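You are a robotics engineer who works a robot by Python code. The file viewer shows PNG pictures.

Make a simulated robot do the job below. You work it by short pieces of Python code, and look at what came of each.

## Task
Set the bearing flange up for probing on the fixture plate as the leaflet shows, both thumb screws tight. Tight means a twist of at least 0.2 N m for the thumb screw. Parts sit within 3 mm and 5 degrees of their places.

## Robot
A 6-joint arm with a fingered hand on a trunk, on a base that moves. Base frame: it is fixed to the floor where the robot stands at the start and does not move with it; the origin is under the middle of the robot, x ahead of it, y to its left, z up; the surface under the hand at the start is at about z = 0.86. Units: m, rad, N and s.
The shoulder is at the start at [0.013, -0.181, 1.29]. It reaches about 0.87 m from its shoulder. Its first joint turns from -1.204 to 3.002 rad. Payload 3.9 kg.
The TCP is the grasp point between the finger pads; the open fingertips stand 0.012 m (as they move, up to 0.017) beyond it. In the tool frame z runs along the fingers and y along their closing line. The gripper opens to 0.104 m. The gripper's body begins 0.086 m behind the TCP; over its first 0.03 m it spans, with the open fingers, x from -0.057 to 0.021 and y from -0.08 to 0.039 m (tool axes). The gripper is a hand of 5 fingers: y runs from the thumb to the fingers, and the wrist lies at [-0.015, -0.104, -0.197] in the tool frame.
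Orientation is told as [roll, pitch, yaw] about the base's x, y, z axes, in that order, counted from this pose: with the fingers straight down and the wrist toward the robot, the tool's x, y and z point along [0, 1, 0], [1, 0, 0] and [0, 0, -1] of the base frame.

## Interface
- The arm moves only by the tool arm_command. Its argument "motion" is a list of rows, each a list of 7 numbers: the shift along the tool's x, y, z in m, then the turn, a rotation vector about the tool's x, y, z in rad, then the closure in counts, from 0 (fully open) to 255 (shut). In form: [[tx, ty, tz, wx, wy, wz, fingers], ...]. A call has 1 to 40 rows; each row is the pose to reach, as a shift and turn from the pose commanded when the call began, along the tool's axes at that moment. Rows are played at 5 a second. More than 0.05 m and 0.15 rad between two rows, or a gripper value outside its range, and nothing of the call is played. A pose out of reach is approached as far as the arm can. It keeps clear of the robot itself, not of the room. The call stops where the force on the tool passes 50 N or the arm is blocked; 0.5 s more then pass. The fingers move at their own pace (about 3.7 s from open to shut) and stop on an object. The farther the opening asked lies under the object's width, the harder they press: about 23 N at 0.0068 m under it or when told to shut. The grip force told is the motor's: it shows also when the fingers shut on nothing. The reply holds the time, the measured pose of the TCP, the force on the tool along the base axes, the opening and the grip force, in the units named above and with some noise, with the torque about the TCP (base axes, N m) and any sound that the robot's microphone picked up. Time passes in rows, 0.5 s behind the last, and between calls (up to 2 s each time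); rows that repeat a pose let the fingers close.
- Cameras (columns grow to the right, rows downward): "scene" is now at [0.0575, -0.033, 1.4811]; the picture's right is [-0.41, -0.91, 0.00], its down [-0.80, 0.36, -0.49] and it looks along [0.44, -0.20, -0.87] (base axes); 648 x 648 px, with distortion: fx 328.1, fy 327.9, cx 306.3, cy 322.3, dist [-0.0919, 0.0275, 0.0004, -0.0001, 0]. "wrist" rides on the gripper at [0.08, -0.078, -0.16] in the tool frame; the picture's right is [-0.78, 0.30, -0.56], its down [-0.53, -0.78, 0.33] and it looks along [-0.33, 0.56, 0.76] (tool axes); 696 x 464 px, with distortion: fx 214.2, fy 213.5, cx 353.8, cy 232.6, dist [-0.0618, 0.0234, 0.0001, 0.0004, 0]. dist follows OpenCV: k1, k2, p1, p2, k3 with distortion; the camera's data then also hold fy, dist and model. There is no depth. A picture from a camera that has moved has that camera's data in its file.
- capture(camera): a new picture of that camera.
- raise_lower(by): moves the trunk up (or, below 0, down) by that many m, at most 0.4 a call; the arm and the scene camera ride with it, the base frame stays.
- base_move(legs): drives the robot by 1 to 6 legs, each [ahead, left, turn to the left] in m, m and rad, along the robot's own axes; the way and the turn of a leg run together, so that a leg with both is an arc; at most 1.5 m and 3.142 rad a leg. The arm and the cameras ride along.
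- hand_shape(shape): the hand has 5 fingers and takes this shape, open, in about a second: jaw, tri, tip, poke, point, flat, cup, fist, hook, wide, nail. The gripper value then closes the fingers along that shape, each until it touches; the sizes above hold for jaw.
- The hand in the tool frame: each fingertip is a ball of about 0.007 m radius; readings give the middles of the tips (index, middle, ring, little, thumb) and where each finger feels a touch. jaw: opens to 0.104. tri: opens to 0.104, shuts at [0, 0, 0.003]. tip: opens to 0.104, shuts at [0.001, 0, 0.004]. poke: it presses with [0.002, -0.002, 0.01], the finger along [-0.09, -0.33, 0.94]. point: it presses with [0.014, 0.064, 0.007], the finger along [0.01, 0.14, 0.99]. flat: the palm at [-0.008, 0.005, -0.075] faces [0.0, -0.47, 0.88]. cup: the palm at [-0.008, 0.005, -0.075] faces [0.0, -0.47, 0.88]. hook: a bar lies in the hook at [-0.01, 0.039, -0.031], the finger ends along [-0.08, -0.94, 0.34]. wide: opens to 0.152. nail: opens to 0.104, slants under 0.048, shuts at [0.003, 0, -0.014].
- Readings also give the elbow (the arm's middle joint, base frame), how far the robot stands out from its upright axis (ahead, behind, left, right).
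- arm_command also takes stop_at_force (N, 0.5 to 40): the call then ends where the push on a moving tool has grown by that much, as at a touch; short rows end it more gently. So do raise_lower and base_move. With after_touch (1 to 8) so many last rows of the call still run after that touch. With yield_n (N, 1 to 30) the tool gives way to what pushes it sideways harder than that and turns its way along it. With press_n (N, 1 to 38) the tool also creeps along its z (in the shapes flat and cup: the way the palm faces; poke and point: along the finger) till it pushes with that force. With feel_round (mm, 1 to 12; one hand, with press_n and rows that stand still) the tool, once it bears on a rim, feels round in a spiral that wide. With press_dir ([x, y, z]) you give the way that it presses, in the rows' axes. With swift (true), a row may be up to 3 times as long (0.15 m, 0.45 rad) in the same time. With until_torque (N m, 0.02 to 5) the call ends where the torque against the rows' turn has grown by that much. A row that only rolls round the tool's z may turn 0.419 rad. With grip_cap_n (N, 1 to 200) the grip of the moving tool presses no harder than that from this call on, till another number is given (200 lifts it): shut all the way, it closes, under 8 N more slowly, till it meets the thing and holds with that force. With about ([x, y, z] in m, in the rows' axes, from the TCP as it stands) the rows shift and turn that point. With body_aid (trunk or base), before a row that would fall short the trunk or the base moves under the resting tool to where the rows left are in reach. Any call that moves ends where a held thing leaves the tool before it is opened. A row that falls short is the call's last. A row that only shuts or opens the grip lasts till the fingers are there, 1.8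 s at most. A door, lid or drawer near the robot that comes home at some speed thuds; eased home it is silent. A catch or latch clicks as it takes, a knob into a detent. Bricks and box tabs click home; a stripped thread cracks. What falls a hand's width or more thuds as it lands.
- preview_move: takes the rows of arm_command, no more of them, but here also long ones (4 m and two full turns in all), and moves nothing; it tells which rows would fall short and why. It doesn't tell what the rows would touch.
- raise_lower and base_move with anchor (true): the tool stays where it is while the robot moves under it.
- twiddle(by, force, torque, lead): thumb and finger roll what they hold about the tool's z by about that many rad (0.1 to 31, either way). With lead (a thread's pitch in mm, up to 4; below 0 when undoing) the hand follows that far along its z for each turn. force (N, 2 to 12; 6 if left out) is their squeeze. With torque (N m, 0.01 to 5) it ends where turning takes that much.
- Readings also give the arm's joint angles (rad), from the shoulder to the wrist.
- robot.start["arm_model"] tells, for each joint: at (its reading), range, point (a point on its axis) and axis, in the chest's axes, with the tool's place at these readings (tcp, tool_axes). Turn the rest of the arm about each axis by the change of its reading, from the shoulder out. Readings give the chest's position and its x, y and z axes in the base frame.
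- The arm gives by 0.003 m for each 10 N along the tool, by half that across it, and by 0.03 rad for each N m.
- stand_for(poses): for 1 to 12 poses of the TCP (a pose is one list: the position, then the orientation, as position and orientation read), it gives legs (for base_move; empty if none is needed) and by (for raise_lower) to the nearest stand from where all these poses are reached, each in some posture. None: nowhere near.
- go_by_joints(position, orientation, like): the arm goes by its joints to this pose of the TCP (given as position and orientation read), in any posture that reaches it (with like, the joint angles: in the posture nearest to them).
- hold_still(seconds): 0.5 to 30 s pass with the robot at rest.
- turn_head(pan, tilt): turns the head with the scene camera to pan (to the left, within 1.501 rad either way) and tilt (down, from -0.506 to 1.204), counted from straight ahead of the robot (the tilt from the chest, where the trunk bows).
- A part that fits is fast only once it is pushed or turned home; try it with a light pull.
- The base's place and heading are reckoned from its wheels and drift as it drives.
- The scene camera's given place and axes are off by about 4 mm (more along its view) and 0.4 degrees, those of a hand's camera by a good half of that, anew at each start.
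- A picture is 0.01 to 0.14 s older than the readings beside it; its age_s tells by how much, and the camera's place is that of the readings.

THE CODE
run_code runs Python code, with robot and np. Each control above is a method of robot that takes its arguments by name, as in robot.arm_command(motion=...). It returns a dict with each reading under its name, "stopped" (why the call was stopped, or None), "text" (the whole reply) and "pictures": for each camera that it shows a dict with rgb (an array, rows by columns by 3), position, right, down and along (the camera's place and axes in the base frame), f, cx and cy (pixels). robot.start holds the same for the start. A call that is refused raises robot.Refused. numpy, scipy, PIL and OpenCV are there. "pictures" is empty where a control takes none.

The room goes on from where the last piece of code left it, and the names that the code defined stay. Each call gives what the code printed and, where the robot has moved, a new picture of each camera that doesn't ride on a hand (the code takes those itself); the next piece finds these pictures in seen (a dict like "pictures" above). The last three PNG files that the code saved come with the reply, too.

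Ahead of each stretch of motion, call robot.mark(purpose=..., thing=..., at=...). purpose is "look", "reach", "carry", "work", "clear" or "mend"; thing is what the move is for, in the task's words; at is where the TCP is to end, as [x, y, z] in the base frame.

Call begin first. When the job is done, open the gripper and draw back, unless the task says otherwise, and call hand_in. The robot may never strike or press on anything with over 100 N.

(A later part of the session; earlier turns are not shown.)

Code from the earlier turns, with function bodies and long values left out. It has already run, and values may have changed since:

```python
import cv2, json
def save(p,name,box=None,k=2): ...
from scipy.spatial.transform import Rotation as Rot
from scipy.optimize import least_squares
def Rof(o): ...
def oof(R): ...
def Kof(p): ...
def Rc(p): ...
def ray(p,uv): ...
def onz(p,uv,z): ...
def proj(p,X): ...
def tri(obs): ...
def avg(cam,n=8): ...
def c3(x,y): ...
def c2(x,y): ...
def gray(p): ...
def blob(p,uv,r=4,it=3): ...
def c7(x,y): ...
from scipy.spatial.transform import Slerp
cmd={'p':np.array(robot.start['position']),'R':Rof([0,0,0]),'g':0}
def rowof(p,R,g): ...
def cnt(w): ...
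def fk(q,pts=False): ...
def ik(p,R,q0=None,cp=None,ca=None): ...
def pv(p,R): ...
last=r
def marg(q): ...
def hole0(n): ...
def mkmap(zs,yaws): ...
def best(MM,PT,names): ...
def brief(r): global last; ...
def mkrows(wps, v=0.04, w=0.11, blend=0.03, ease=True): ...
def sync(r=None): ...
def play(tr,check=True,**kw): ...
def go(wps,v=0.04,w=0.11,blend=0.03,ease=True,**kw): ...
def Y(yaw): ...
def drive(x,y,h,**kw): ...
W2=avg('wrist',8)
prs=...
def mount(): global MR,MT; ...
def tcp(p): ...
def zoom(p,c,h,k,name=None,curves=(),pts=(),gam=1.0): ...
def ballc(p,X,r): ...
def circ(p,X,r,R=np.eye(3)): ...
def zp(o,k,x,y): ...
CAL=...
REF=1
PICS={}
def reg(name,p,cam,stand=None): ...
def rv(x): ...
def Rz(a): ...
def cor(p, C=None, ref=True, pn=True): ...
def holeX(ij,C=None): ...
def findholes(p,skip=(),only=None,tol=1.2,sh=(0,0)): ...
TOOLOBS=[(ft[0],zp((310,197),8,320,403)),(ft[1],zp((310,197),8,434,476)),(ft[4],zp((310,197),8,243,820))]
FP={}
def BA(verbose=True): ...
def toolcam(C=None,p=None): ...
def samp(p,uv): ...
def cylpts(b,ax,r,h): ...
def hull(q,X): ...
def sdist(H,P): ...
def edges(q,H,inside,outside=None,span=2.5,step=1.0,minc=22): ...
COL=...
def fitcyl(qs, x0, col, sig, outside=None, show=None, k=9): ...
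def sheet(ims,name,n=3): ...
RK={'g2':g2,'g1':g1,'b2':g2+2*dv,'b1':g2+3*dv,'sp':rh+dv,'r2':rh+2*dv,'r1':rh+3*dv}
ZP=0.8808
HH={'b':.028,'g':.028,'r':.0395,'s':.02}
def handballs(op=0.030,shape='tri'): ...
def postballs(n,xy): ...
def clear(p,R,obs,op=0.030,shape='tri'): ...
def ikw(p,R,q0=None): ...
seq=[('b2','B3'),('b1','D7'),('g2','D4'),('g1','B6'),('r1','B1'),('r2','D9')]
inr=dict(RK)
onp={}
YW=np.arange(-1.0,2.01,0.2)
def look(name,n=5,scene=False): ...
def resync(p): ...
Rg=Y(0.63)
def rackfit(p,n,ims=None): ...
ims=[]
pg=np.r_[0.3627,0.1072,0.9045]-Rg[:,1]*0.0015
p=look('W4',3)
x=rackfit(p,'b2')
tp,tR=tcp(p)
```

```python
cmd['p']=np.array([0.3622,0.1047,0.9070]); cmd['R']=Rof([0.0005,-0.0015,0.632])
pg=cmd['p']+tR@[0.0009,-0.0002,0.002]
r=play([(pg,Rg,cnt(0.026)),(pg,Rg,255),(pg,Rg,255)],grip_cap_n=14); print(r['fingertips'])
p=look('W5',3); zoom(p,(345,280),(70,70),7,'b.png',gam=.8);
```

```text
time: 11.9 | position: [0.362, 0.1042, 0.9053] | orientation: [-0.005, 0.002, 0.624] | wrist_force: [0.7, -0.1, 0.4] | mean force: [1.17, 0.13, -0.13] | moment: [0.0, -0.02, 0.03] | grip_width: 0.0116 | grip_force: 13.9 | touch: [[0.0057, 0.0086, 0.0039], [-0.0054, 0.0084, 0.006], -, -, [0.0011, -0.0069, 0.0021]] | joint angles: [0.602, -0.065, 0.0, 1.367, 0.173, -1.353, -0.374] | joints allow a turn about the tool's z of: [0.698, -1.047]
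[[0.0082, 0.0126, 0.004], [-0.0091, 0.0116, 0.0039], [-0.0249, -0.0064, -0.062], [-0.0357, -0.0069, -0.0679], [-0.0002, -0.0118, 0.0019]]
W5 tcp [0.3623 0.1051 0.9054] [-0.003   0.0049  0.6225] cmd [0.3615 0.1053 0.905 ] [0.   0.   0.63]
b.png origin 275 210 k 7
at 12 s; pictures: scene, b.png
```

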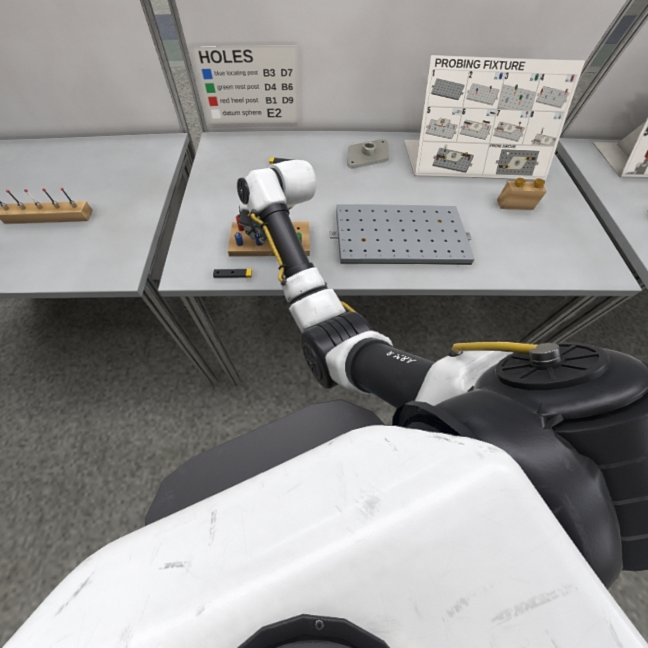

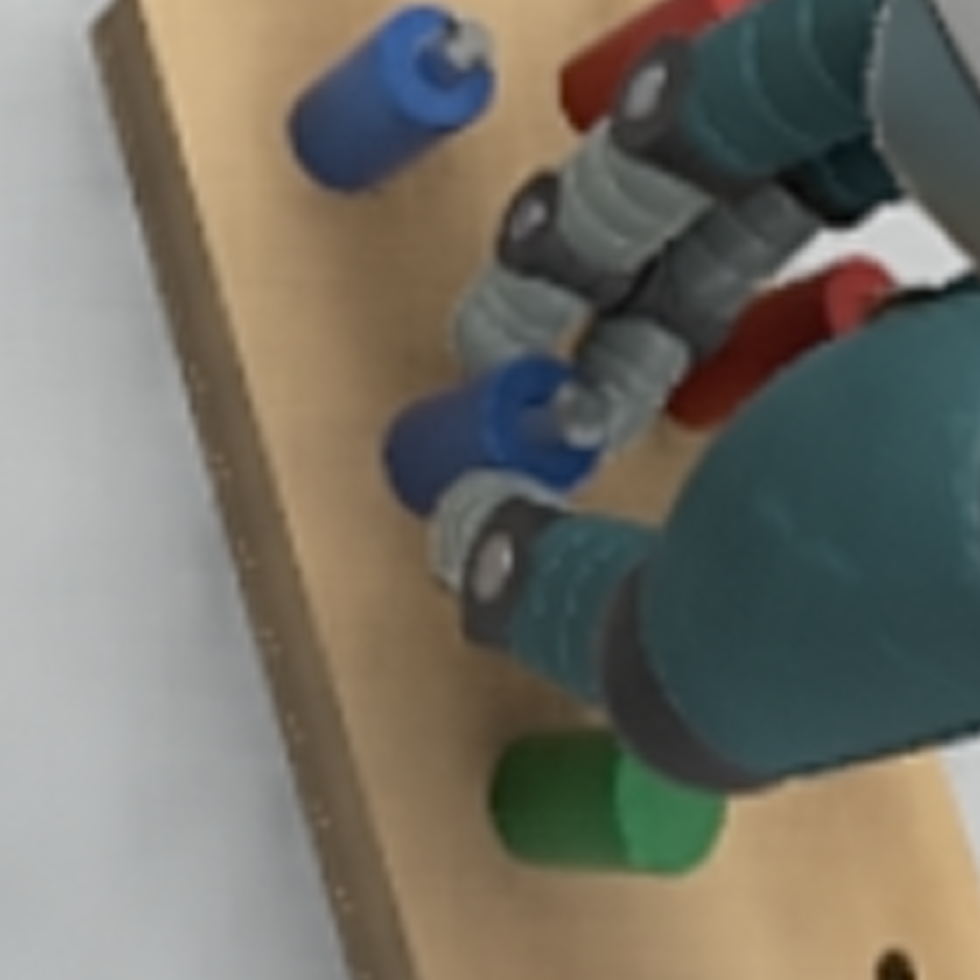

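```python
robot.mark(purpose='carry',thing='blue locating post',at=[*holeX('B3')[:2],0.905])
x=rackfit(p,'b2'); tp,tR=tcp(p); INH=tR.T@(x[:3]-tp); print(INH, tR.T@[0,0,1])
r=play([(pg+[0,0,dz],Rg,255) for dz in (0.003,0.007,0.012,0.018,0.026,0.038,0.05,0.058)]); print(r['fingertips'])
p=look('W6',5,True); zoom(p,(345,280),(70,70),7,'b.png',gam=.8); zoom(PICS['SW6'],(255,215),(35,35),12,'c.png',gam=.8);
```

```text
b2 [0.3629 0.1068 0.8808 0.0086 0.028 ] d [0.1207 0.5924] [32]
[0.001  0.0016 0.0245] [-0.003  -0.0049 -1.    ]
time: 14.1 | position: [0.3616, 0.1057, 0.9631] | orientation: [-0.005, 0.003, 0.624] | wrist_force: [-0.2, -0.2, -0.3] | moment: [0.0, -0.01, 0.01] | grip_width: 0.0114 | grip_force: 14.2 | touch: [[0.0069, 0.0095, 0.004], [-0.0049, 0.0079, 0.0044], -, -, [0.001, -0.0068, 0.0012]] | joint angles: [0.661, -0.073, 0.0, 1.463, 0.161, -1.506, -0.34] | joints allow a turn about the tool's z of: [0.698, -1.222]
[[0.0082, 0.0126, 0.004], [-0.0093, 0.0107, 0.0033], [-0.0249, -0.0042, -0.066], [-0.0365, -0.0067, -0.0706], [0.0014, -0.0124, 0.0015]]
W6 tcp [0.3623 0.1065 0.9624] [-0.0047  0.0038  0.6227] cmd [0.3615 0.1053 0.963 ] [0.   0.   0.63]
b.png origin 275 210 k 7
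c.png origin 220 180 k 12
at 14 s; pictures: scene, b.png, c.png
```

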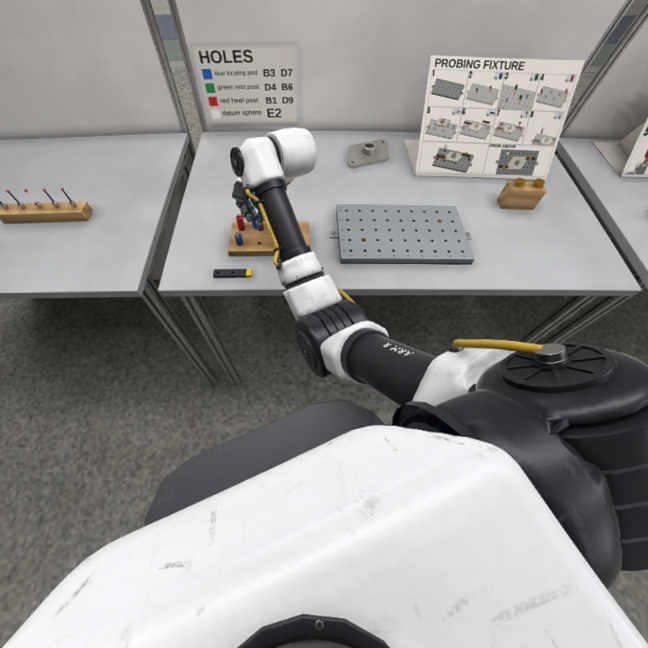

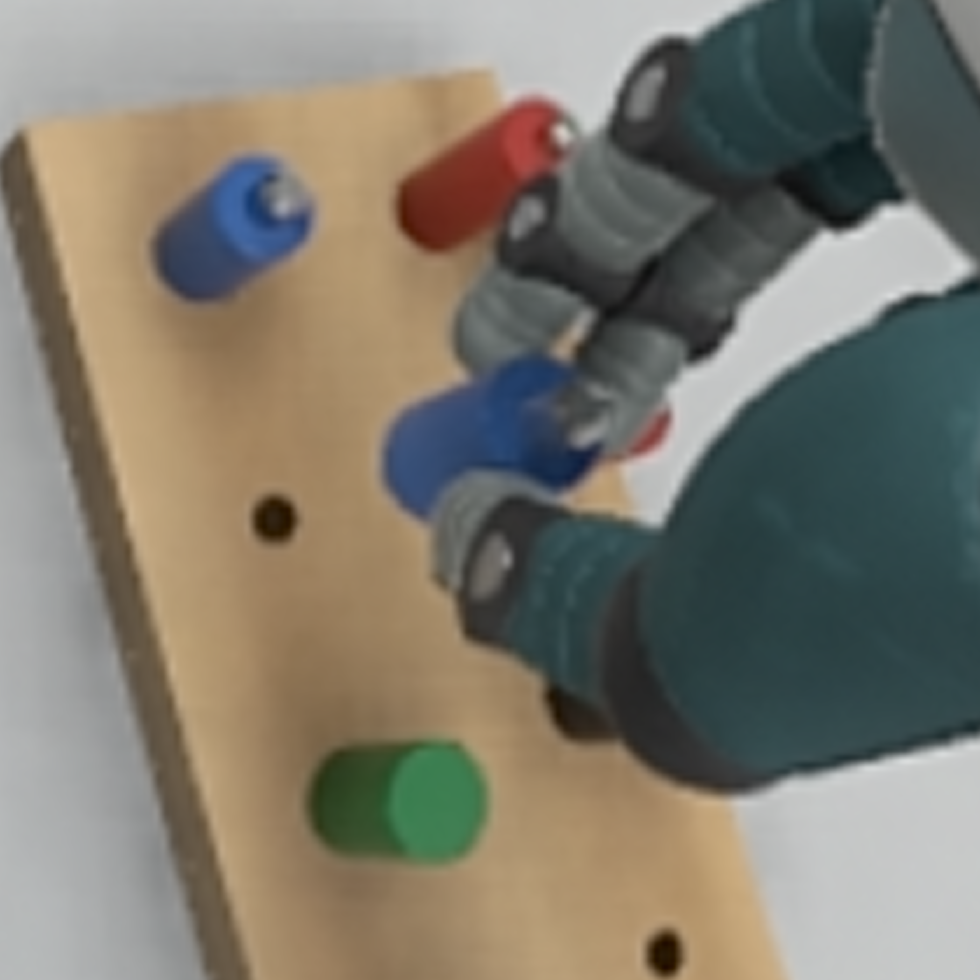

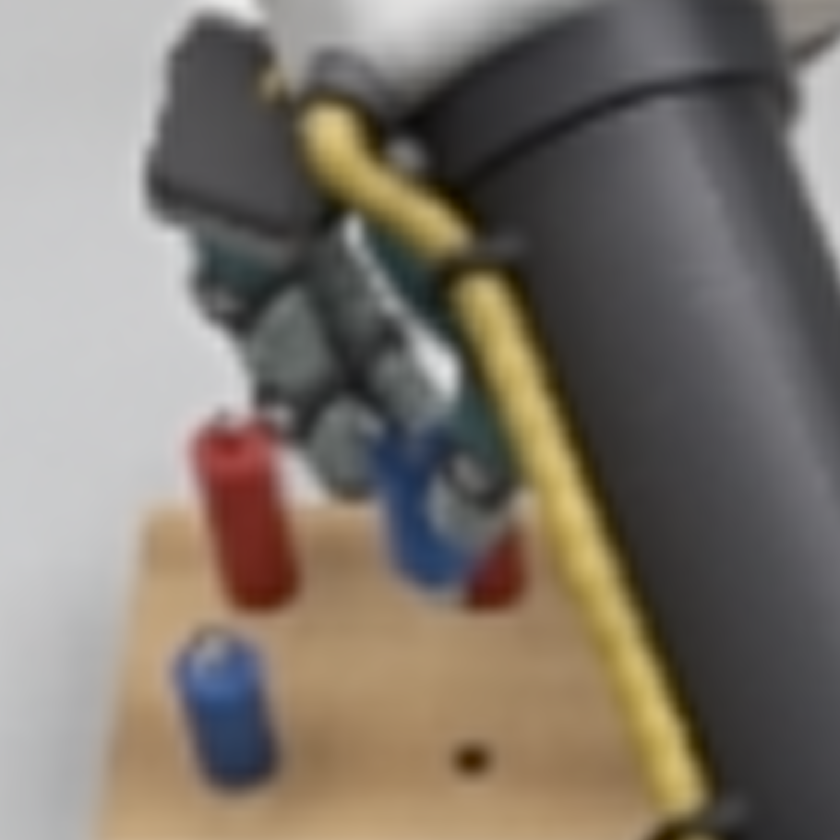

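```python
def heldfit(p,k,prior,ims=None,sigt=0.03,r=.0086):
    # post in the tool frame: base point and axis (up = -z)
    q=toolcam(p=p); Fm=np.diag([1,-1,-1.]); q2=dict(q)
    for a in('position','right','down','along'): q2[a]=Fm@q[a]
    th=proj(q,np.array(last['fingertips'][4])); 
    b=Fm@prior; h=HH[k]; gz=-0.003-b[2]
    # parameters: point at grip height, tilt
    x0=np.r_[b[0],b[1],0,0,b[2]]; sig=np.array([.0006,.0006,sigt,sigt,.0004])
    def mk(x): ax=np.array([x[2],x[3],1]); return cylpts(np.array([x[0],x[1],x[4]])-gz*np.r_[x[2],x[3],0],ax,r,h)
    x=x0.copy()
    for span in(3.5,2.5,2.25):
        E=edges(q2,hull(q2,mk(x)),COL[k],lambda c,P:np.linalg.norm(P-th)>10.5 and np.linalg.norm(P-th-[10,3])>11,span)
        s=least_squares(lambda x:np.r_[sdist(hull(q2,mk(x)),E)/0.5,(x-x0)/sig],x,x_scale=sig,loss='soft_l1'); x=s.x
    if ims is not None:
        H=hull(q2,mk(x)); c=H.mean(0); im=zoom(q2,c,28,9,None,[np.r_[H,H[:1]]],gam=.8)
        for a in E: cv2.circle(im,(int((a[0]-int(c[0]-28)+.5)*9),int((a[1]-int(c[1]-28)+.5)*9)),1,(255,255,0),-1)
        ims.append(im)
    base=Fm@(np.array([x[0],x[1],x[4]])-gz*np.r_[x[2],x[3],0]); ax=Fm@[x[2],x[3],1]
    print('held: base',base*1000,'axis',ax,len(E)); return base,ax/np.linalg.norm(ax)
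def locate(p,skip=(),**kw):
    # small pose correction of this picture from the plate's holes; gives the tool's pose in the plate's (reference) frame
    CAL['pn'].pop(p['name'],None); findholes(p,skip,**kw)
    def f(n):
        C=dict(CAL); C['pn']={p['name']:n}
        return np.r_[(proj(cor(p,C),holeX(list(p['holes'])))-np.array(list(p['holes'].values()))).ravel()/0.2,n/([.003]*3+[.004]*3)]
    s=least_squares(f,np.zeros(6),x_scale=1e-3,loss='soft_l1'); CAL['pn'][p['name']]=s.x
    e=np.linalg.norm(s.fun[:-6].reshape(-1,2),axis=1)*.2
    p['holes']={k:v for (k,v),ee in zip(p['holes'].items(),e) if ee<0.5}
    print('pn',s.x*1000,'err',np.median(e).round(2),e.max().round(2)); return truetcp(p)
def truetcp(p):
    q=cor(p); t=toolcam(); R=Rc(q)@Rc(t).T; return q['position']-R@t['position'],R
ims=[]; heldfit(PICS['W5'],'b',INH,ims); hb,ha=heldfit(p,'b',INH,ims)
Rp=Y(0.45); H=holeX('B3'); pa=H+[0,0,0.021]-Rp@hb
r=go([([0.345,0.06,0.978],None,None),([pa[0]+.004,pa[1]+.03,0.972],Rp,None),(pa,None,None)],v=0.035)
p=look('W7',5,True); tp,tR=locate(p); hb,ha=heldfit(p,'b',INH,ims); sheet(ims,'a.png')
print('base rel hole',(tp+tR@hb-H)*1000,'axis',tR@ha)
zoom(p,(300,260),(200,200),3,'b.png',gam=.8); zoom(PICS['SW7'],proj(cor(PICS['SW7']),H),(35,35),12,'c.png',gam=.8);
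```

```text
held: base [ 1.0632  1.2527 24.5225] axis [-0.0028  0.0111 -1.    ] 30
held: base [ 1.0556  1.2103 24.5251] axis [-0.0019  0.0125 -1.    ] 49
time: 17.0 | position: [0.3128, -0.1847, 0.926] | orientation: [-0.001, -0.002, 0.448] | wrist_force: [-0.3, 0.0, -0.8] | moment: [-0.01, -0.01, 0.01] | grip_width: 0.0114 | grip_force: 13.8 | touch: [[0.0065, 0.0091, 0.0042], [-0.0051, 0.008, 0.0059], -, -, [0.0011, -0.0071, 0.0019]] | joint angles: [0.25, 0.749, 0.0, 1.67, 0.864, -1.241, -0.161] | joints allow a turn about the tool's z of: [2.443, -1.396]
W7 tcp [ 0.3126 -0.1849  0.9262] [-0.0019  0.0002  0.4466] cmd [ 0.3128 -0.1852  0.9262] [0.   0.   0.45]
W7 holes 27 median offset [-0.4701 -0.4519]
pn [-0.1382 -0.4991 -0.375  -1.1577 -1.6595 -0.36  ] err 0.07 0.16
held: base [ 1.161   1.1015 24.4977] axis [-0.0102  0.0205 -1.    ] 49
base rel hole [-0.1712 -0.4037 20.9191] axis [0.0206 0.0027 0.9998]
b.png origin 100 60 k 3
c.png origin 341 204 k 12
at 17 s; pictures: scene, a.png, b.png, c.png
```

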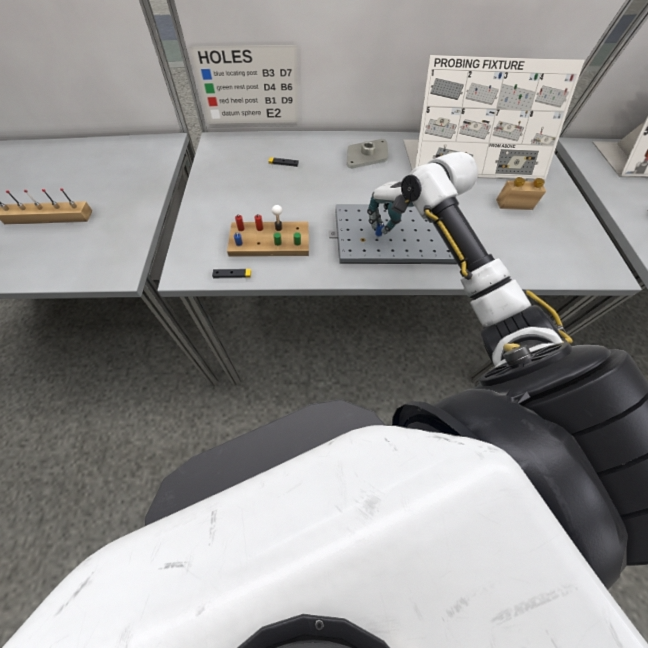

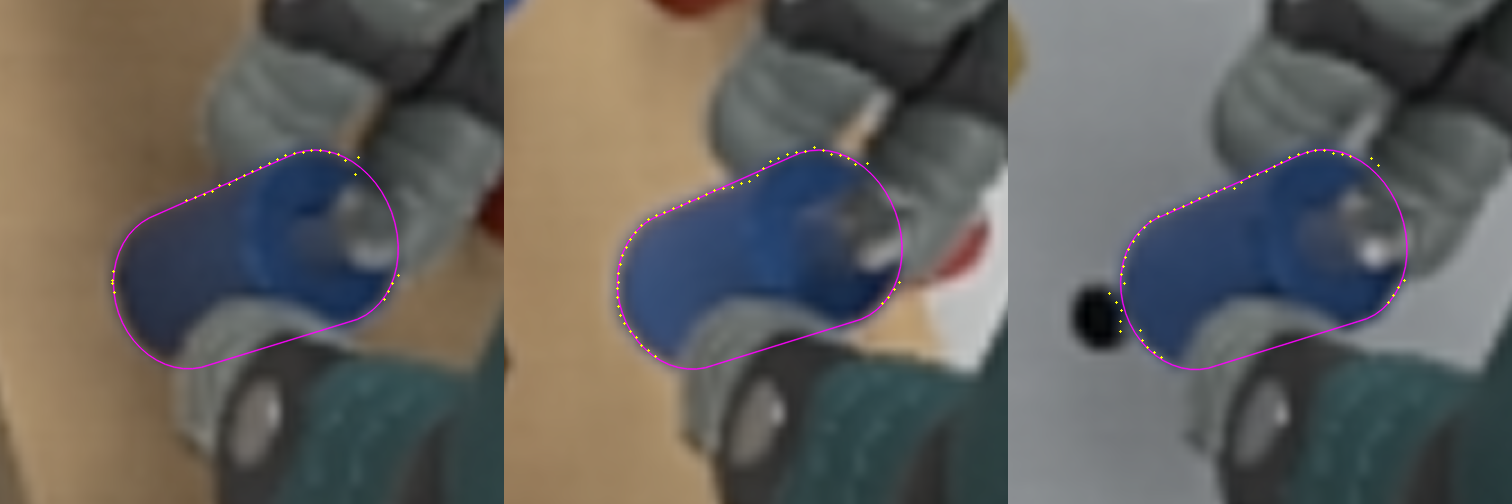

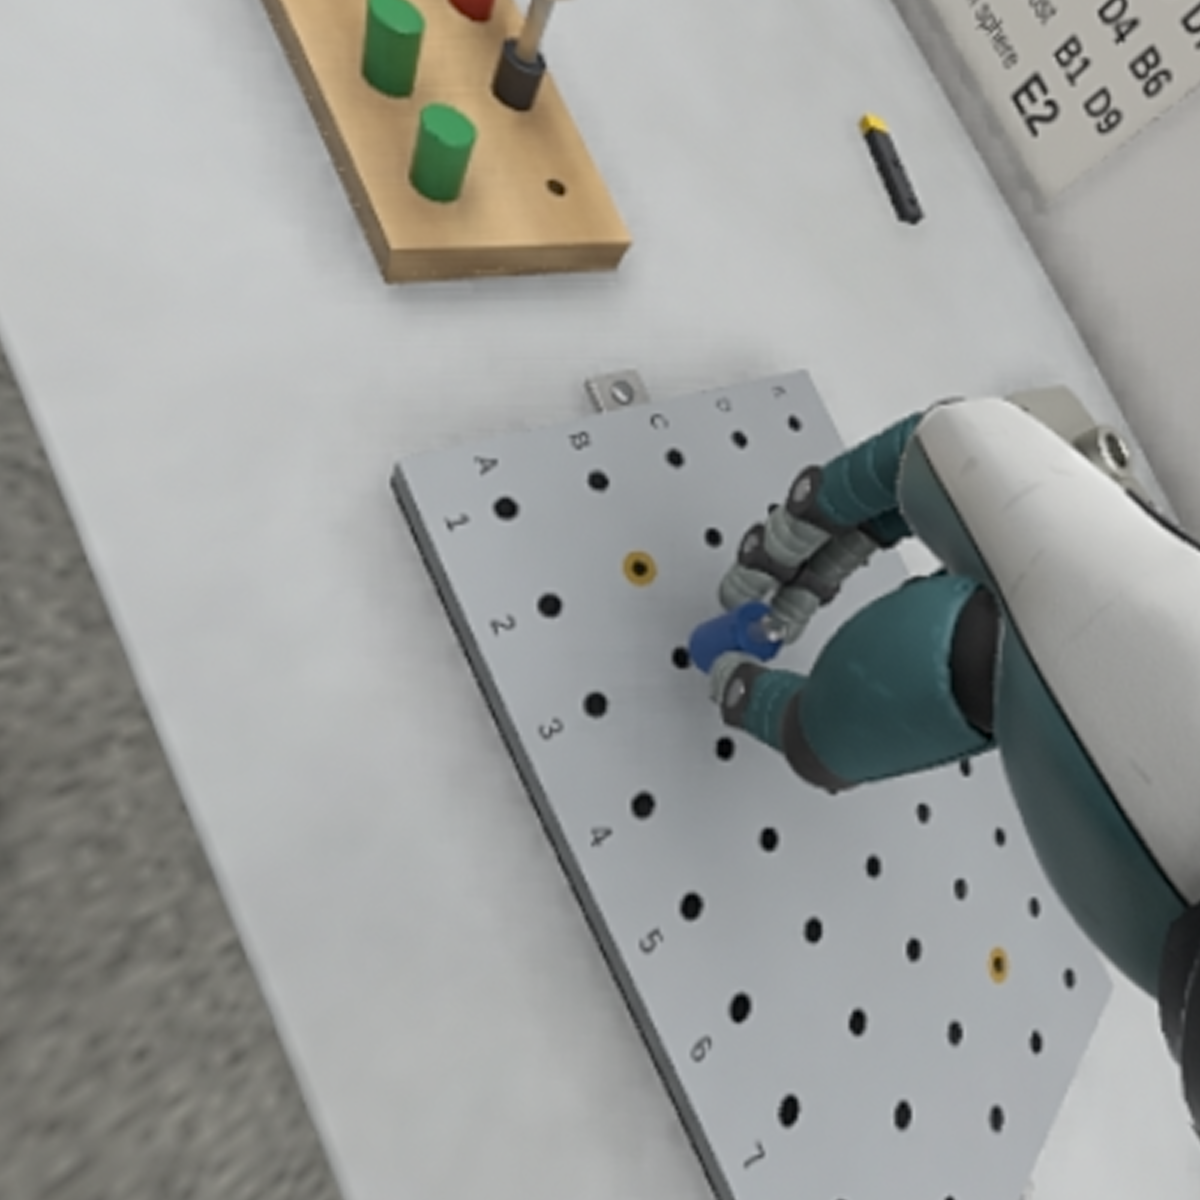

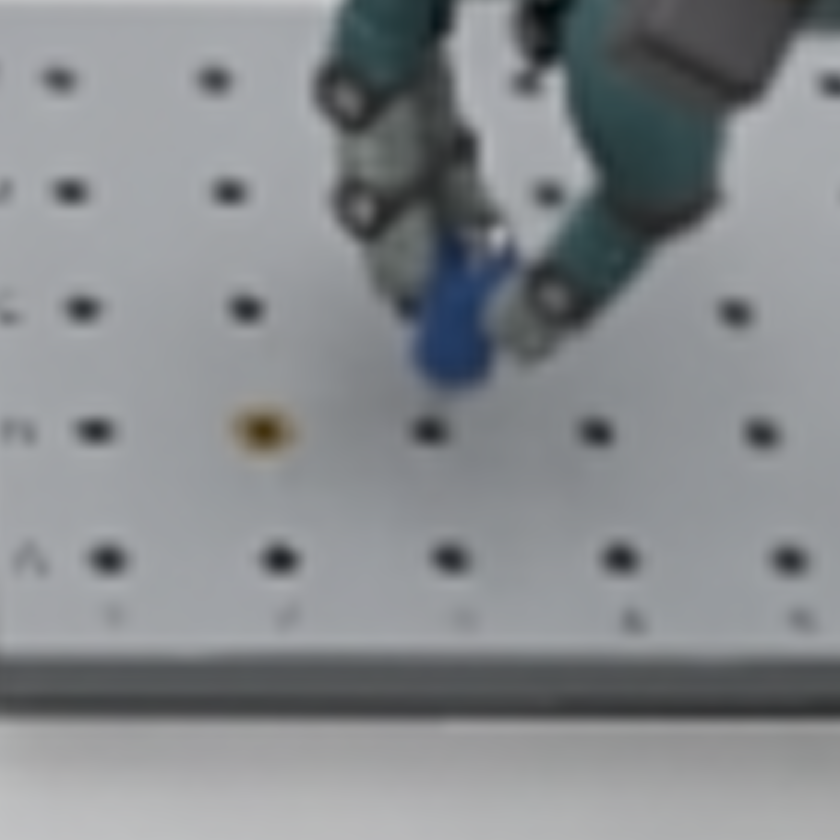

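```python
def insert(d,extra=0.0015,f=5,R=None):
    # d: base minus hole; correct sideways in the first row, then straight down
    p0=cmd['p']-[d[0],d[1],0]; n=int(np.ceil((d[2]+extra)/0.0028)); R=cmd['R'] if R is None else R
    return play([(p0-[0,0,(d[2]+extra)*(k+1)/n],R,cmd['g']) for k in range(n)],stop_at_force=f)
r=insert(tp+tR@hb-H)
p=look('W8',4); tp,tR=locate(p,skip=['B3']); ims=[]; hb,ha=heldfit(p,'b',INH,ims); sheet(ims,'a.png',1)
print('base rel hole',(tp+tR@hb-H)*1000,'axis',tR@ha)
```

```text
time: 19.0 | position: [0.3116, -0.1853, 0.9165] | orientation: [-0.001, -0.002, 0.448] | wrist_force: [-0.1, 0.2, 1.2] | moment: [0.02, 0.01, 0.04] | grip_width: 0.0116 | grip_force: 14.2 | touch: [[0.0077, 0.0095, 0.0037], [-0.0055, 0.0077, 0.0055], -, -, [0.0014, -0.0068, 0.0016]] | joint angles: [0.239, 0.735, 0.0, 1.656, 0.853, -1.222, -0.175] | joints allow a turn about the tool's z of: [2.967, -1.396] | stopped in row 7: the force on the tool changed by as much as was asked; the commanded pose now lies on the row's line, as far along as the tool got
STOPPED: stopped in row 7: the force on the tool changed by as much as was asked; the commanded pose now lies on the row's line, as far along as the tool got
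W8 tcp [ 0.3121 -0.1847  0.9159] [-0.0029  0.0008  0.4473] cmd [ 0.3116 -0.1853  0.9165] [0.   0.   0.45]
W8 holes 23 median offset [-0.1217 -1.2925]
pn [-0.8268 -0.824  -0.563  -0.7749 -1.8089 -1.202 ] err 0.08 0.18
held: base [ 2.4967  1.2135 24.4906] axis [-0.0547  0.0246 -1.    ] 51
base rel hole [-1.8464  0.6762 10.356 ] axis [ 0.0433 -0.035   0.9984]
at 19 s; pictures: scene, a.png
```

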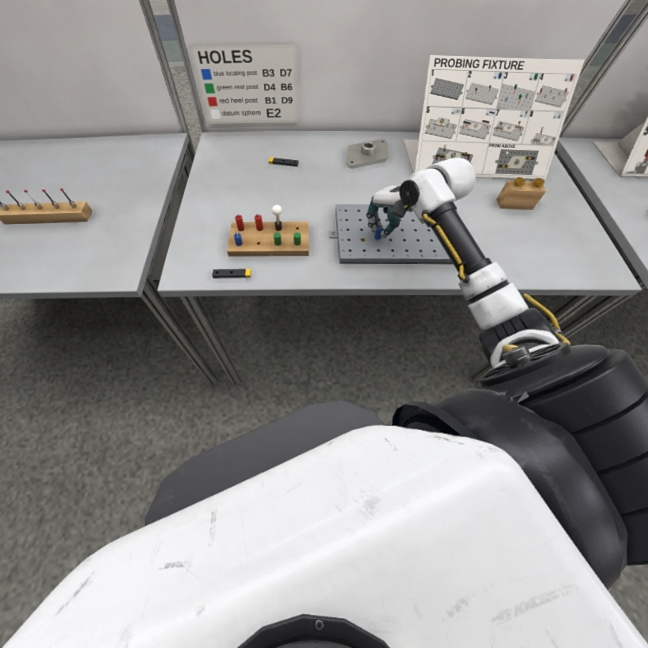

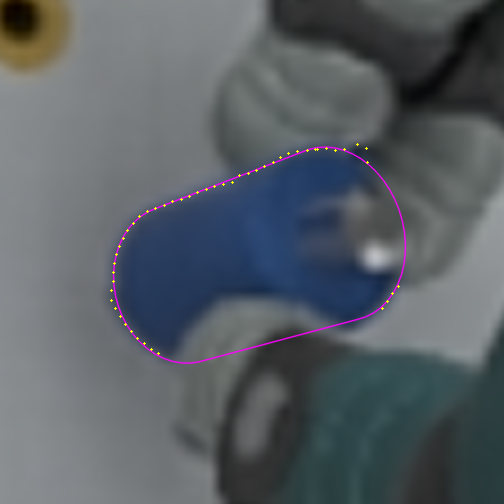

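```python
PEG=0.0105
tip=tp+tR@(hb-PEG*ha); d=tip-H; print(d*1000)
p0=cmd['p'].copy()
r=play([(p0+[0,0,0.002],cmd['R'],255),(p0+[-d[0]*.7,-d[1]*.7,0.002],cmd['R'],255)],grip_cap_n=20)
def state(name,k,H,skip,show=True):
    global p,tp,tR,hb,ha
    p=look(name,4); tp,tR=locate(p,skip=skip); ims=[]; hb,ha=heldfit(p,k,INH,ims,sigt=0.06)
    if show: sheet(ims,'a.png',1)
    d=tp+tR@(hb-PEG*ha)-H; print('TCP true',tp,'err vs cmd',(tp-cmd['p'])*1000,'\nTIP rel hole',d*1000,'axis',tR@ha); return d
d=state('W9','b',H,['B3'])
```

```text
[-2.3016  1.0435 -0.1277]
time: 19.8 | position: [0.3123, -0.1858, 0.9188] | orientation: [-0.001, -0.002, 0.448] | wrist_force: [0.2, 0.4, -0.3] | moment: [-0.02, 0.05, 0.02] | grip_width: 0.0103 | grip_force: 20.1 | touch: [[0.008, 0.0099, 0.0048], [-0.0064, 0.0069, 0.0053], -, -, [0.0016, -0.0054, 0.0021]] | joint angles: [0.243, 0.737, 0.0, 1.653, 0.855, -1.223, -0.176] | joints allow a turn about the tool's z of: [2.967, -1.396]
W9 tcp [ 0.3108 -0.1843  0.9162] [-0.0015  0.0028  0.4462] cmd [ 0.3132 -0.186   0.9185] [0.   0.   0.45]
W9 holes 23 median offset [-2.0873 -0.0622]
pn [ 0.9878 -1.7175 -0.1539 -0.5907 -3.7853 -0.1087] err 0.08 0.2
held: base [ 3.1095  1.3785 24.4621] axis [-0.0511  0.0515 -1.    ] 54
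TCP true [ 0.3123 -0.1861  0.9165] err vs cmd [-0.8735 -0.0499 -2.0371] 
TIP rel hole [-1.8297  1.2269  0.8482] axis [ 0.0664 -0.0207  0.9976]
at 20 s; pictures: scene, a.png
```

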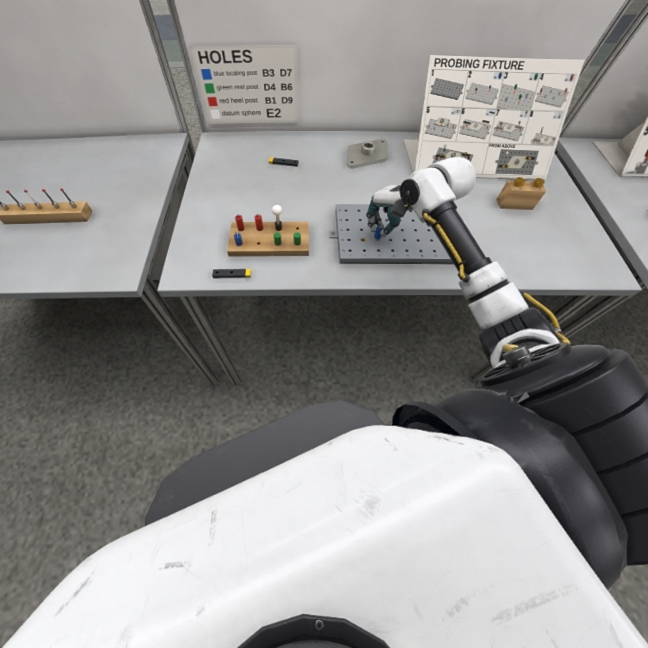

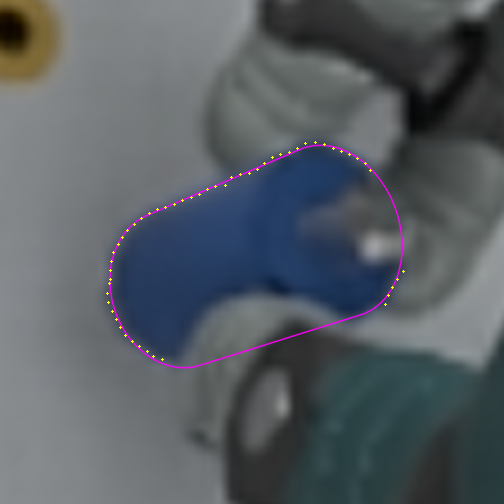

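```python
def align(d,h,tilt=1.0):
    # commanded pose that puts the tip h over the hole with the part upright
    a=tR@ha; w=np.cross(a,[0,0,1]); D=rv(w*tilt); arm=tR@(hb-PEG*ha)
    return cmd['p']+arm-D@arm-d+[0,0,h], D@cmd['R']
pn_,Rn=align(d,0.0015); print(pn_-cmd['p'])
r=play([((pn_+cmd['p'])/2,Slerp([0,1],Rot.from_matrix([cmd['R'],Rn]))(.5).as_matrix(),255),(pn_,Rn,255),(pn_,Rn,255)],grip_cap_n=14); print(r['fingertips'])
d=state('W10','b',H,['B3'])
```

```text
[-0.0005 -0.0005  0.0007]
time: 21.1 | position: [0.3123, -0.1858, 0.9185] | orientation: [-0.05, -0.053, 0.448] | wrist_force: [-0.6, 0.2, -0.2] | moment: [-0.04, -0.01, 0.0] | grip_width: 0.0098 | grip_force: 13.8 | touch: [[0.0073, 0.0099, 0.0032], [-0.0052, 0.0057, 0.005], -, -, [0.0023, -0.0063, 0.0027]] | joint angles: [0.183, 0.754, 0.0, 1.703, 0.824, -1.14, -0.159] | joints allow a turn about the tool's z of: [2.618, -1.571]
[[0.01, 0.0141, 0.0042], [-0.0084, 0.009, 0.0036], [-0.0249, -0.0042, -0.066], [-0.0365, -0.0067, -0.0706], [0.0007, -0.012, 0.0032]]
W10 tcp [ 0.3123 -0.1865  0.9176] [-0.0507 -0.0503  0.447 ] cmd [ 0.3127 -0.1865  0.9192] [-0.0475 -0.0508  0.4512]
W10 holes 27 median offset [-0.4998 -0.4471]
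pn [-0.2682 -0.688  -0.5668 -0.9974 -2.6063 -0.0524] err 0.06 0.17
held: base [ 4.199   0.9058 24.5546] axis [-0.0892  0.0411 -1.    ] 54
TCP true [ 0.3124 -0.1874  0.9174] err vs cmd [-0.3017 -0.8447 -1.8214] 
TIP rel hole [-0.3314  0.3442  1.5481] axis [ 0.0054 -0.0375  0.9993]
at 21 s; pictures: scene, a.png
```

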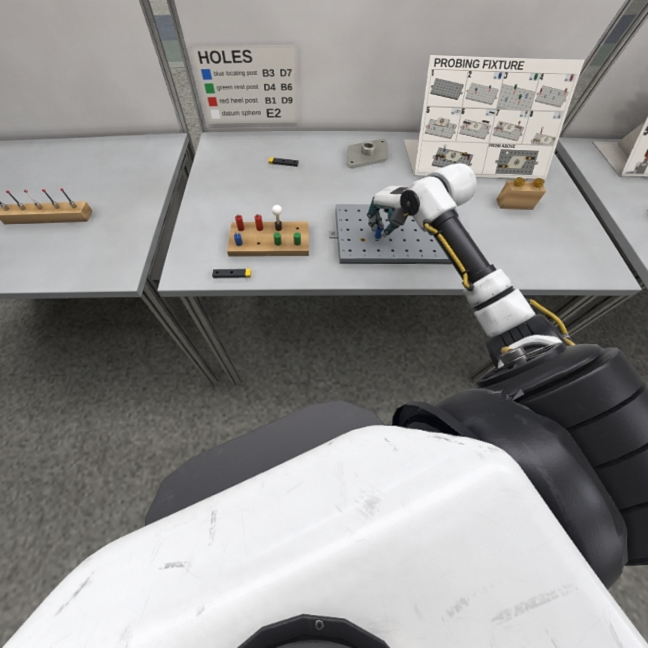

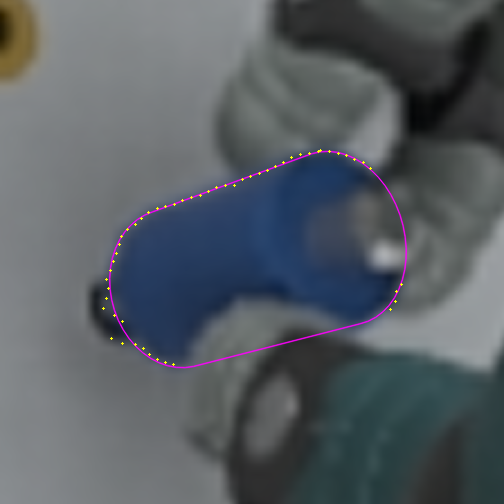

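```python
def play(tr,check=True,**kw):
    rows=[rowof(*a) for a in tr]
    if check:
        tx=robot.preview_move(motion=rows)['text']
        if not tx.startswith('every'): raise RuntimeError(tx)
    P=np.array([cmd['p']]+[a[0] for a in tr]); Rs=[cmd['R']]+[a[1] for a in tr]; Gs=[cmd['g']]+[a[2] for a in tr]
    off=np.array(last['position'])-cmd['p']
    r=robot.arm_command(motion=rows,**kw); brief(r)
    cmd['p'],cmd['R'],cmd['g']=np.array(tr[-1][0]),tr[-1][1],tr[-1][2]
    m=np.array(r['position'])
    if 'feel_round' in kw or 'yield_n' in kw: cmd['p']=m-off
    elif 'press_n' in kw:
        z=cmd['R'][:,2] if 'press_dir' not in kw else Rs[0]@kw['press_dir']; cmd['p']=cmd['p']+z*((m-cmd['p'])@z)
    elif r['stopped']:
        b=None
        for i in range(len(P)-1):
            e=P[i+1]-P[i]; u=np.clip((m-P[i])@e/(e@e+1e-12),0,1); c=P[i]+u*e
            if b is None or np.linalg.norm(c-m)<b[0]: b=(np.linalg.norm(c-m),c,i)
        cmd['p']=b[1] if b[0]<0.004 else m; cmd['g']=Gs[b[2]+1]; cmd['R']=Rs[b[2]+1]
    if Rot.from_matrix(cmd['R'].T@Rof(r['orientation'])).magnitude()>0.025: cmd['R']=Rof(r['orientation']); print('R resynced')
    return r
p0=cmd['p']-[d[0],d[1],0]
r=play([(p0-[0,0,z],cmd['R'],255) for z in(.001,.002,.003,.0045,.0065,.0085,.0105,.012,.0135)],stop_at_force=3); print(r['fingertips'])
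d=state('W11','b',H,['B3'])
```

```text
time: 23.2 | position: [0.3145, -0.1861, 0.9046] | orientation: [-0.05, -0.053, 0.448] | wrist_force: [0.1, 0.5, 1.0] | moment: [-0.03, 0.03, -0.01] | grip_width: 0.0097 | grip_force: 13.5 | touch: [[0.0069, 0.0094, 0.004], [-0.0045, 0.0068, 0.005], -, -, [0.0018, -0.0066, 0.0027]] | joint angles: [0.182, 0.728, 0.0, 1.674, 0.808, -1.121, -0.183] | joints allow a turn about the tool's z of: [3.142, -1.571]
[[0.0088, 0.013, 0.0041], [-0.0094, 0.0089, 0.0036], [-0.0249, -0.0042, -0.066], [-0.0365, -0.0067, -0.0706], [0.0007, -0.0121, 0.0023]]
W11 tcp [ 0.3141 -0.1852  0.9049] [-0.052  -0.0501  0.4478] cmd [ 0.313  -0.1869  0.9057] [-0.0475 -0.0508  0.4512]
W11 holes 23 median offset [ 0.042 -2.007]
pn [-1.3777 -1.749  -0.9343  0.4843 -2.68   -0.5371] err 0.06 0.23
held: base [ 3.5952  0.7484 24.6076] axis [-0.0638  0.0447 -1.    ] 54
TCP true [ 0.3131 -0.187   0.9042] err vs cmd [ 0.0259 -0.1034 -1.4538] 
TIP rel hole [  0.5417  -0.1198 -11.6192] axis [-0.0026 -0.0134  0.9999]
at 23 s; pictures: scene, a.png
```

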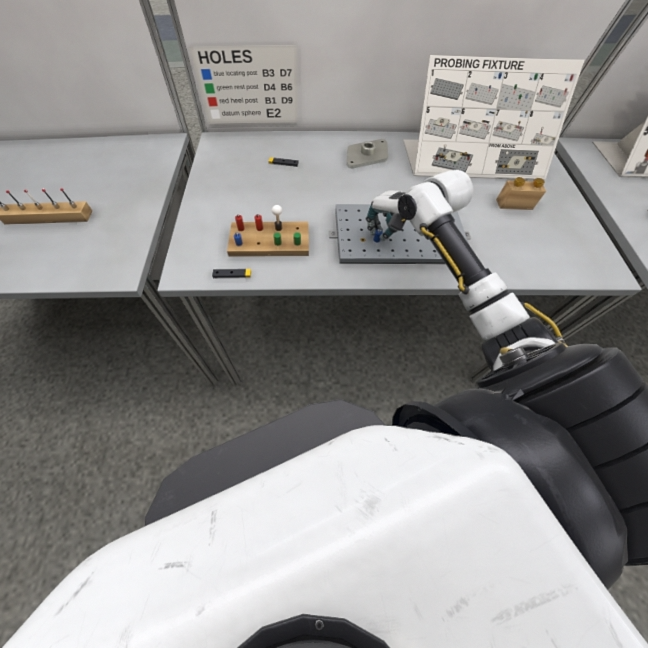

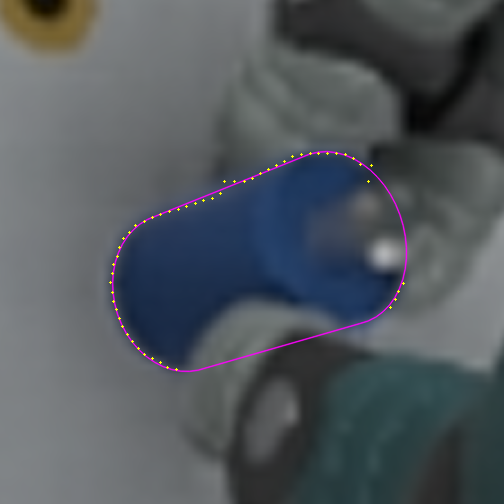

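```python
p0=cmd['p'].copy()
r=play([(p0-[0,0,z],cmd['R'],255) for z in(.001,.002,.002)],stop_at_force=6)
d=state('W12','b',H,['B3'],False)
if d[2]<-0.0095:
    robot.mark(purpose='clear',thing='blue locating post',at=[*H[:2],0.95])
    p0=cmd['p'].copy(); g=cnt(0.031)
    r=play([(p0,cmd['R'],g)]+[(p0+[0,0,z],cmd['R'],g) for z in(0.004,.014,.03,.045)])
    p=look('W13',4); locate(p,skip=['B3']); ims=[]
    x,ne=fitcyl([cor(p)],[*H,.0086,.028,0,0],'b',[.01,.01,1e-4,.001,.0005,.03,.03],show=ims); print((x[:3]-H)*1000,x[3:],ne); zoom(p,(330,290),(70,70),6,'b.png',gam=.8)
```

```text
time: 23.9 | position: [0.3145, -0.1858, 0.9043] | orientation: [-0.054, -0.054, 0.448] | wrist_force: [1.3, -0.4, 2.2] | moment: [-0.01, 0.02, 0.0] | grip_width: 0.0103 | grip_force: 14.2 | touch: [[0.0068, 0.0098, 0.0048], [-0.0049, 0.0061, 0.0049], -, -, [0.0015, -0.0071, 0.0024]] | joint angles: [0.182, 0.728, 0.0, 1.674, 0.808, -1.117, -0.185] | joints allow a turn about the tool's z of: [3.142, -1.571]
W12 tcp [ 0.3141 -0.185   0.9046] [-0.0532 -0.0513  0.4482] cmd [ 0.313  -0.1869  0.9037] [-0.0475 -0.0508  0.4512]
W12 holes 23 median offset [ 0.1003 -2.1177]
pn [-1.4074 -1.7929 -1.078   0.4518 -2.6257 -0.443 ] err 0.1 0.2
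held: base [ 3.5079  0.6576 24.5558] axis [-0.0654  0.0581 -1.    ] 55
TCP true [ 0.3131 -0.1868  0.9038] err vs cmd [0.0516 0.1212 0.1081] 
TIP rel hole [  0.4406  -0.0751 -12.0062] axis [ 0.0085 -0.0086  0.9999]
time: 25.9 | position: [0.3123, -0.1857, 0.9472] | orientation: [-0.054, -0.054, 0.448] | wrist_force: [-0.5, -0.2, 0.6] | moment: [-0.04, -0.01, -0.01] | grip_width: 0.0325 | grip_force: 0.1 | joint angles: [0.195, 0.805, 0.0, 1.756, 0.855, -1.18, -0.108] | joints allow a turn about the tool's z of: [2.269, -1.396]
W13 tcp [ 0.3115 -0.1856  0.9464] [-0.0521 -0.0502  0.4479] cmd [ 0.313  -0.1869  0.9487] [-0.0475 -0.0508  0.4512]
W13 holes 26 median offset [-1.5837 -0.7013]
pn [ 0.1514 -1.7296 -0.0818 -0.5767 -3.452  -0.4166] err 0.08 0.18
[-0.4596  0.3038  0.0005] [0.0086 0.0281 0.0101 0.0043] [65]
b.png origin 260 220 k 6
at 26 s; pictures: scene, b.png
```

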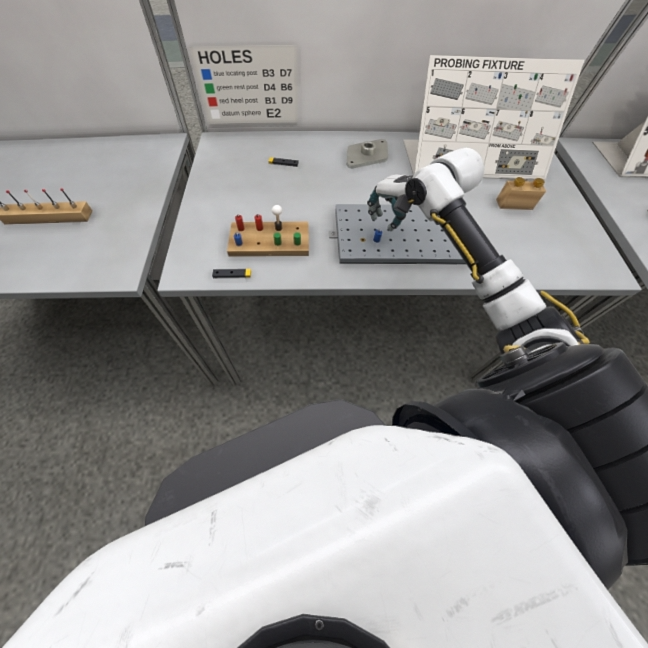

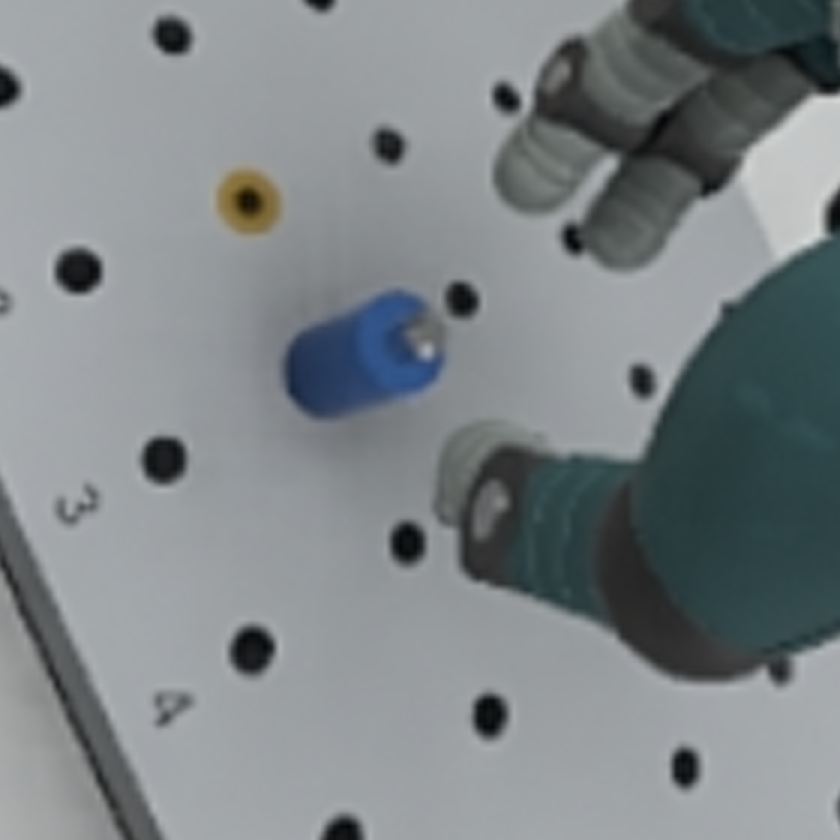

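```python
import inspect
SPN={'wrist':[.001]*3+[.0015]*3,'scene':[.0005]*3+[.001]*3}
def BA(verbose=True,use=None):
    pics=[p for p in PICS.values() if (p['holes'] or p['pts']) and (use is None or p['name'] in use)]
    names=sorted({k for p in pics for k in p['pts'] if sum(k in q['pts'] for q in pics)>1})
    for k in names:
        if k not in FP: FP[k]=tri([(cor(p),p['pts'][k]) for p in pics if k in p['pts']])[0]
    sts=[s for s in CAL['drift'] if s!=REF]
    x0=np.r_[CAL['wrist'],CAL['scene'],CAL['plate'],np.ravel([CAL['drift'][s] for s in sts]),np.ravel([CAL['pn'].get(p['name'],np.zeros(6)) for p in pics]),np.ravel([FP[k] for k in names])]
    def un(x):
        C={'wrist':x[:6],'scene':x[6:12],'plate':x[12:17],'drift':{REF:np.zeros(3)},'pn':{}}; k=17
        for s in sts: C['drift'][s]=x[k:k+3]; k+=3
        for p in pics: C['pn'][p['name']]=x[k:k+6]; k+=6
        return C,{n:x[k+3*i:k+3*i+3] for i,n in enumerate(names)}
    def f(x,rep=False):
        C,P=un(x); r=[C['wrist']/([.002]*3+[.004]*3),C['scene']/([.004,.004,.007]+[.007]*3),[(C['plate'][4]-.035)/1e-5]]
        for s in sts: r.append(C['drift'][s]/[.02,.02,.03])
        for p in pics:
            q=cor(p,C); r.append(C['pn'][p['name']]/SPN[p['cam']]); e1=e2=np.zeros(2)
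            if p['holes']: e1=(proj(q,holeX(list(p['holes']),C))-np.array(list(p['holes'].values()))).ravel(); r.append(e1/0.2)
            ks=[k for k in p['pts'] if k in P]
            if ks: e2=(proj(q,[P[k] for k in ks])-np.array([p['pts'][k] for k in ks])).ravel(); r.append(e2/0.35)
            if rep: print(p['name'],len(p['holes']),'rms %.2f %.2f'%(np.sqrt((e1**2).mean()),np.sqrt((e2**2).mean())),(C['pn'][p['name']]*1000).round(1))
        q=toolcam(C); e=np.ravel([proj(q,a)-b for a,b in TOOLOBS]); r.append(e/0.5)
        if rep: print('tool',e)
        return np.concatenate(r)
    s=least_squares(f,x0,x_scale=1e-3,loss='soft_l1',f_scale=2,max_nfev=15); C,P=un(s.x); CAL.update(C); FP.update(P)
    if verbose:
        f(s.x,True); sd=np.sqrt(np.diag(np.linalg.inv(s.jac.T@s.jac)))
        print('wrist',C['wrist']*1000,sd[:6]*1000,'\nscene',C['scene']*1000,'\nplate',C['plate'],sd[12:16],'\ndrift',C['drift']); print(FP)
for n in('W3','W4','W5','W6','W7','W8','W10','W13','SW7'):
    q=PICS[n]; b=blob(q,proj(cor(q),FP['rh']),5.5 if n[0]=='W' else 3)
    if b is not None: q['pts']['rh']=b
findholes(PICS['SW7'],skip=['B3']); findholes(PICS['SW6'])
BA()
ZP=CAL['plate'][2]
for n,ps in[('g2',['S0','W2','W3','W7']),('g1',['S0','W2','W6','W7']),('b1',['S0','W2','S2','W3','W4','W6']),('r2',['S0','W2','S2']),('r1',['S0','S2','W6'])]:
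    x,ne=fitcyl([cor(PICS[q]) for q in ps],[*RK[n],.8808,.0086,HH[n[0]],0,0],n[0],[.01,.01,.002,.002,.01,1e-4,1e-4]); print(n,RK[n],x[:5],ne); RK[n]=x[:2]
```

```text
SW7 holes 23 median offset [-0.0718  0.072 ]
SW6 holes 43 median offset [-0.0746  0.0567]
S0 43 rms 0.06 0.14 [-0.  -0.1  0.  -0.1 -0.  -0.1]
S1 15 rms 0.05 0.03 [-0.1 -0.  -0.  -0.2  0.1 -0.1]
W0 30 rms 0.08 0.12 [ 0.   0.1  0.4  0.5  0.5 -0.5]
W1 3 rms 0.06 0.04 [ 0.4  0.7  1.2  0.4 -0.1  0.3]
S2 39 rms 0.06 0.06 [-0.   0.1  0.   0.1 -0.   0.1]
W2 2 rms 0.07 0.09 [-0.1  0.7 -0.7  0.4  0.   0.7]
W3 0 rms 0.00 0.03 [ 0.1 -0.2  0.2 -0.2 -0.1 -0.1]
W4 0 rms 0.00 0.05 [ 0.1  0.5 -0.2  0.3  0.   0.2]
W5 0 rms 0.00 0.02 [-0.1  0.1 -0.1  0.1  0.1 -0. ]
W6 0 rms 0.00 0.07 [-0.4 -0.6  0.1 -0.3  0.2 -0.3]
SW6 43 rms 0.06 0.00 [ 0.   0.1 -0.   0.1  0.   0.1]
W7 27 rms 0.06 0.02 [ 0.2  0.5 -0.  -0.6  0.3  0.2]
SW7 23 rms 0.06 0.03 [-0.   0.1  0.   0.1  0.  -0. ]
W8 23 rms 0.06 0.08 [-0.4  0.2 -0.2 -0.4  0.3 -0.7]
W9 23 rms 0.07 0.00 [ 1.5 -0.6  0.3 -0.3 -1.1  0.3]
W10 27 rms 0.06 0.09 [ 0.2  0.4 -0.1 -0.5 -0.2  0.4]
W11 23 rms 0.06 0.00 [-0.8 -0.6 -0.5  0.6 -0.  -0.2]
W12 23 rms 0.07 0.00 [-0.9 -0.7 -0.6  0.6  0.1 -0.2]
W13 26 rms 0.06 0.05 [ 0.7 -0.6  0.4 -0.3 -0.8 -0.1]
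tool [-0.6719 -0.451  -0.0325  0.2779  0.4212  0.1502]
wrist [-1.5947 -0.1549  0.8033  2.3898  1.3744 -0.2292] [0.3349 0.4351 1.393  1.2393 0.9861 1.4555] 
scene [ 0.0722  0.8802 -9.0558 -1.4314  3.0769  3.3963] 
plate [ 0.2931 -0.1069  0.8811 -0.2029  0.035 ] [0.0009 0.0005 0.0012 0.0019] 
drift {1: array([0., 0., 0.]), 0: array([ 0.0059, -0.0006,  0.0042])}
{'f1': array([ 0.6428, -0.2157,  0.8736]), 'f2': array([ 0.7312, -0.3447,  0.8733]), 'g1': array([0.3529, 0.0599, 0.9087]), 'g2': array([0.3436, 0.0129, 0.9076]), 'rh': array([0.3924, 0.0032, 0.8812]), 'sn_h': array([0.302 , 0.2162, 0.8717])}
g2 [0.3435 0.0122] [0.3435 0.0133 0.8812 0.0087 0.0275] [40, 66, 86, 90]
g1 [0.3531 0.0592] [0.3532 0.0602 0.8811 0.0087 0.0276] [41, 61, 73, 95]
b1 [0.3723 0.1531] [0.3719 0.1539 0.882  0.0086 0.0279] [37, 48, 36, 56, 64, 48]
r2 [0.4118 0.0961] [0.4114 0.0971 0.8814 0.0085 0.0393] [45, 49, 43]
r1 [0.4212 0.143 ] [0.4204 0.1439 0.8827 0.0084 0.0393] [46, 43, 56]
at 26 s; pictures: none, as the robot has not moved
```

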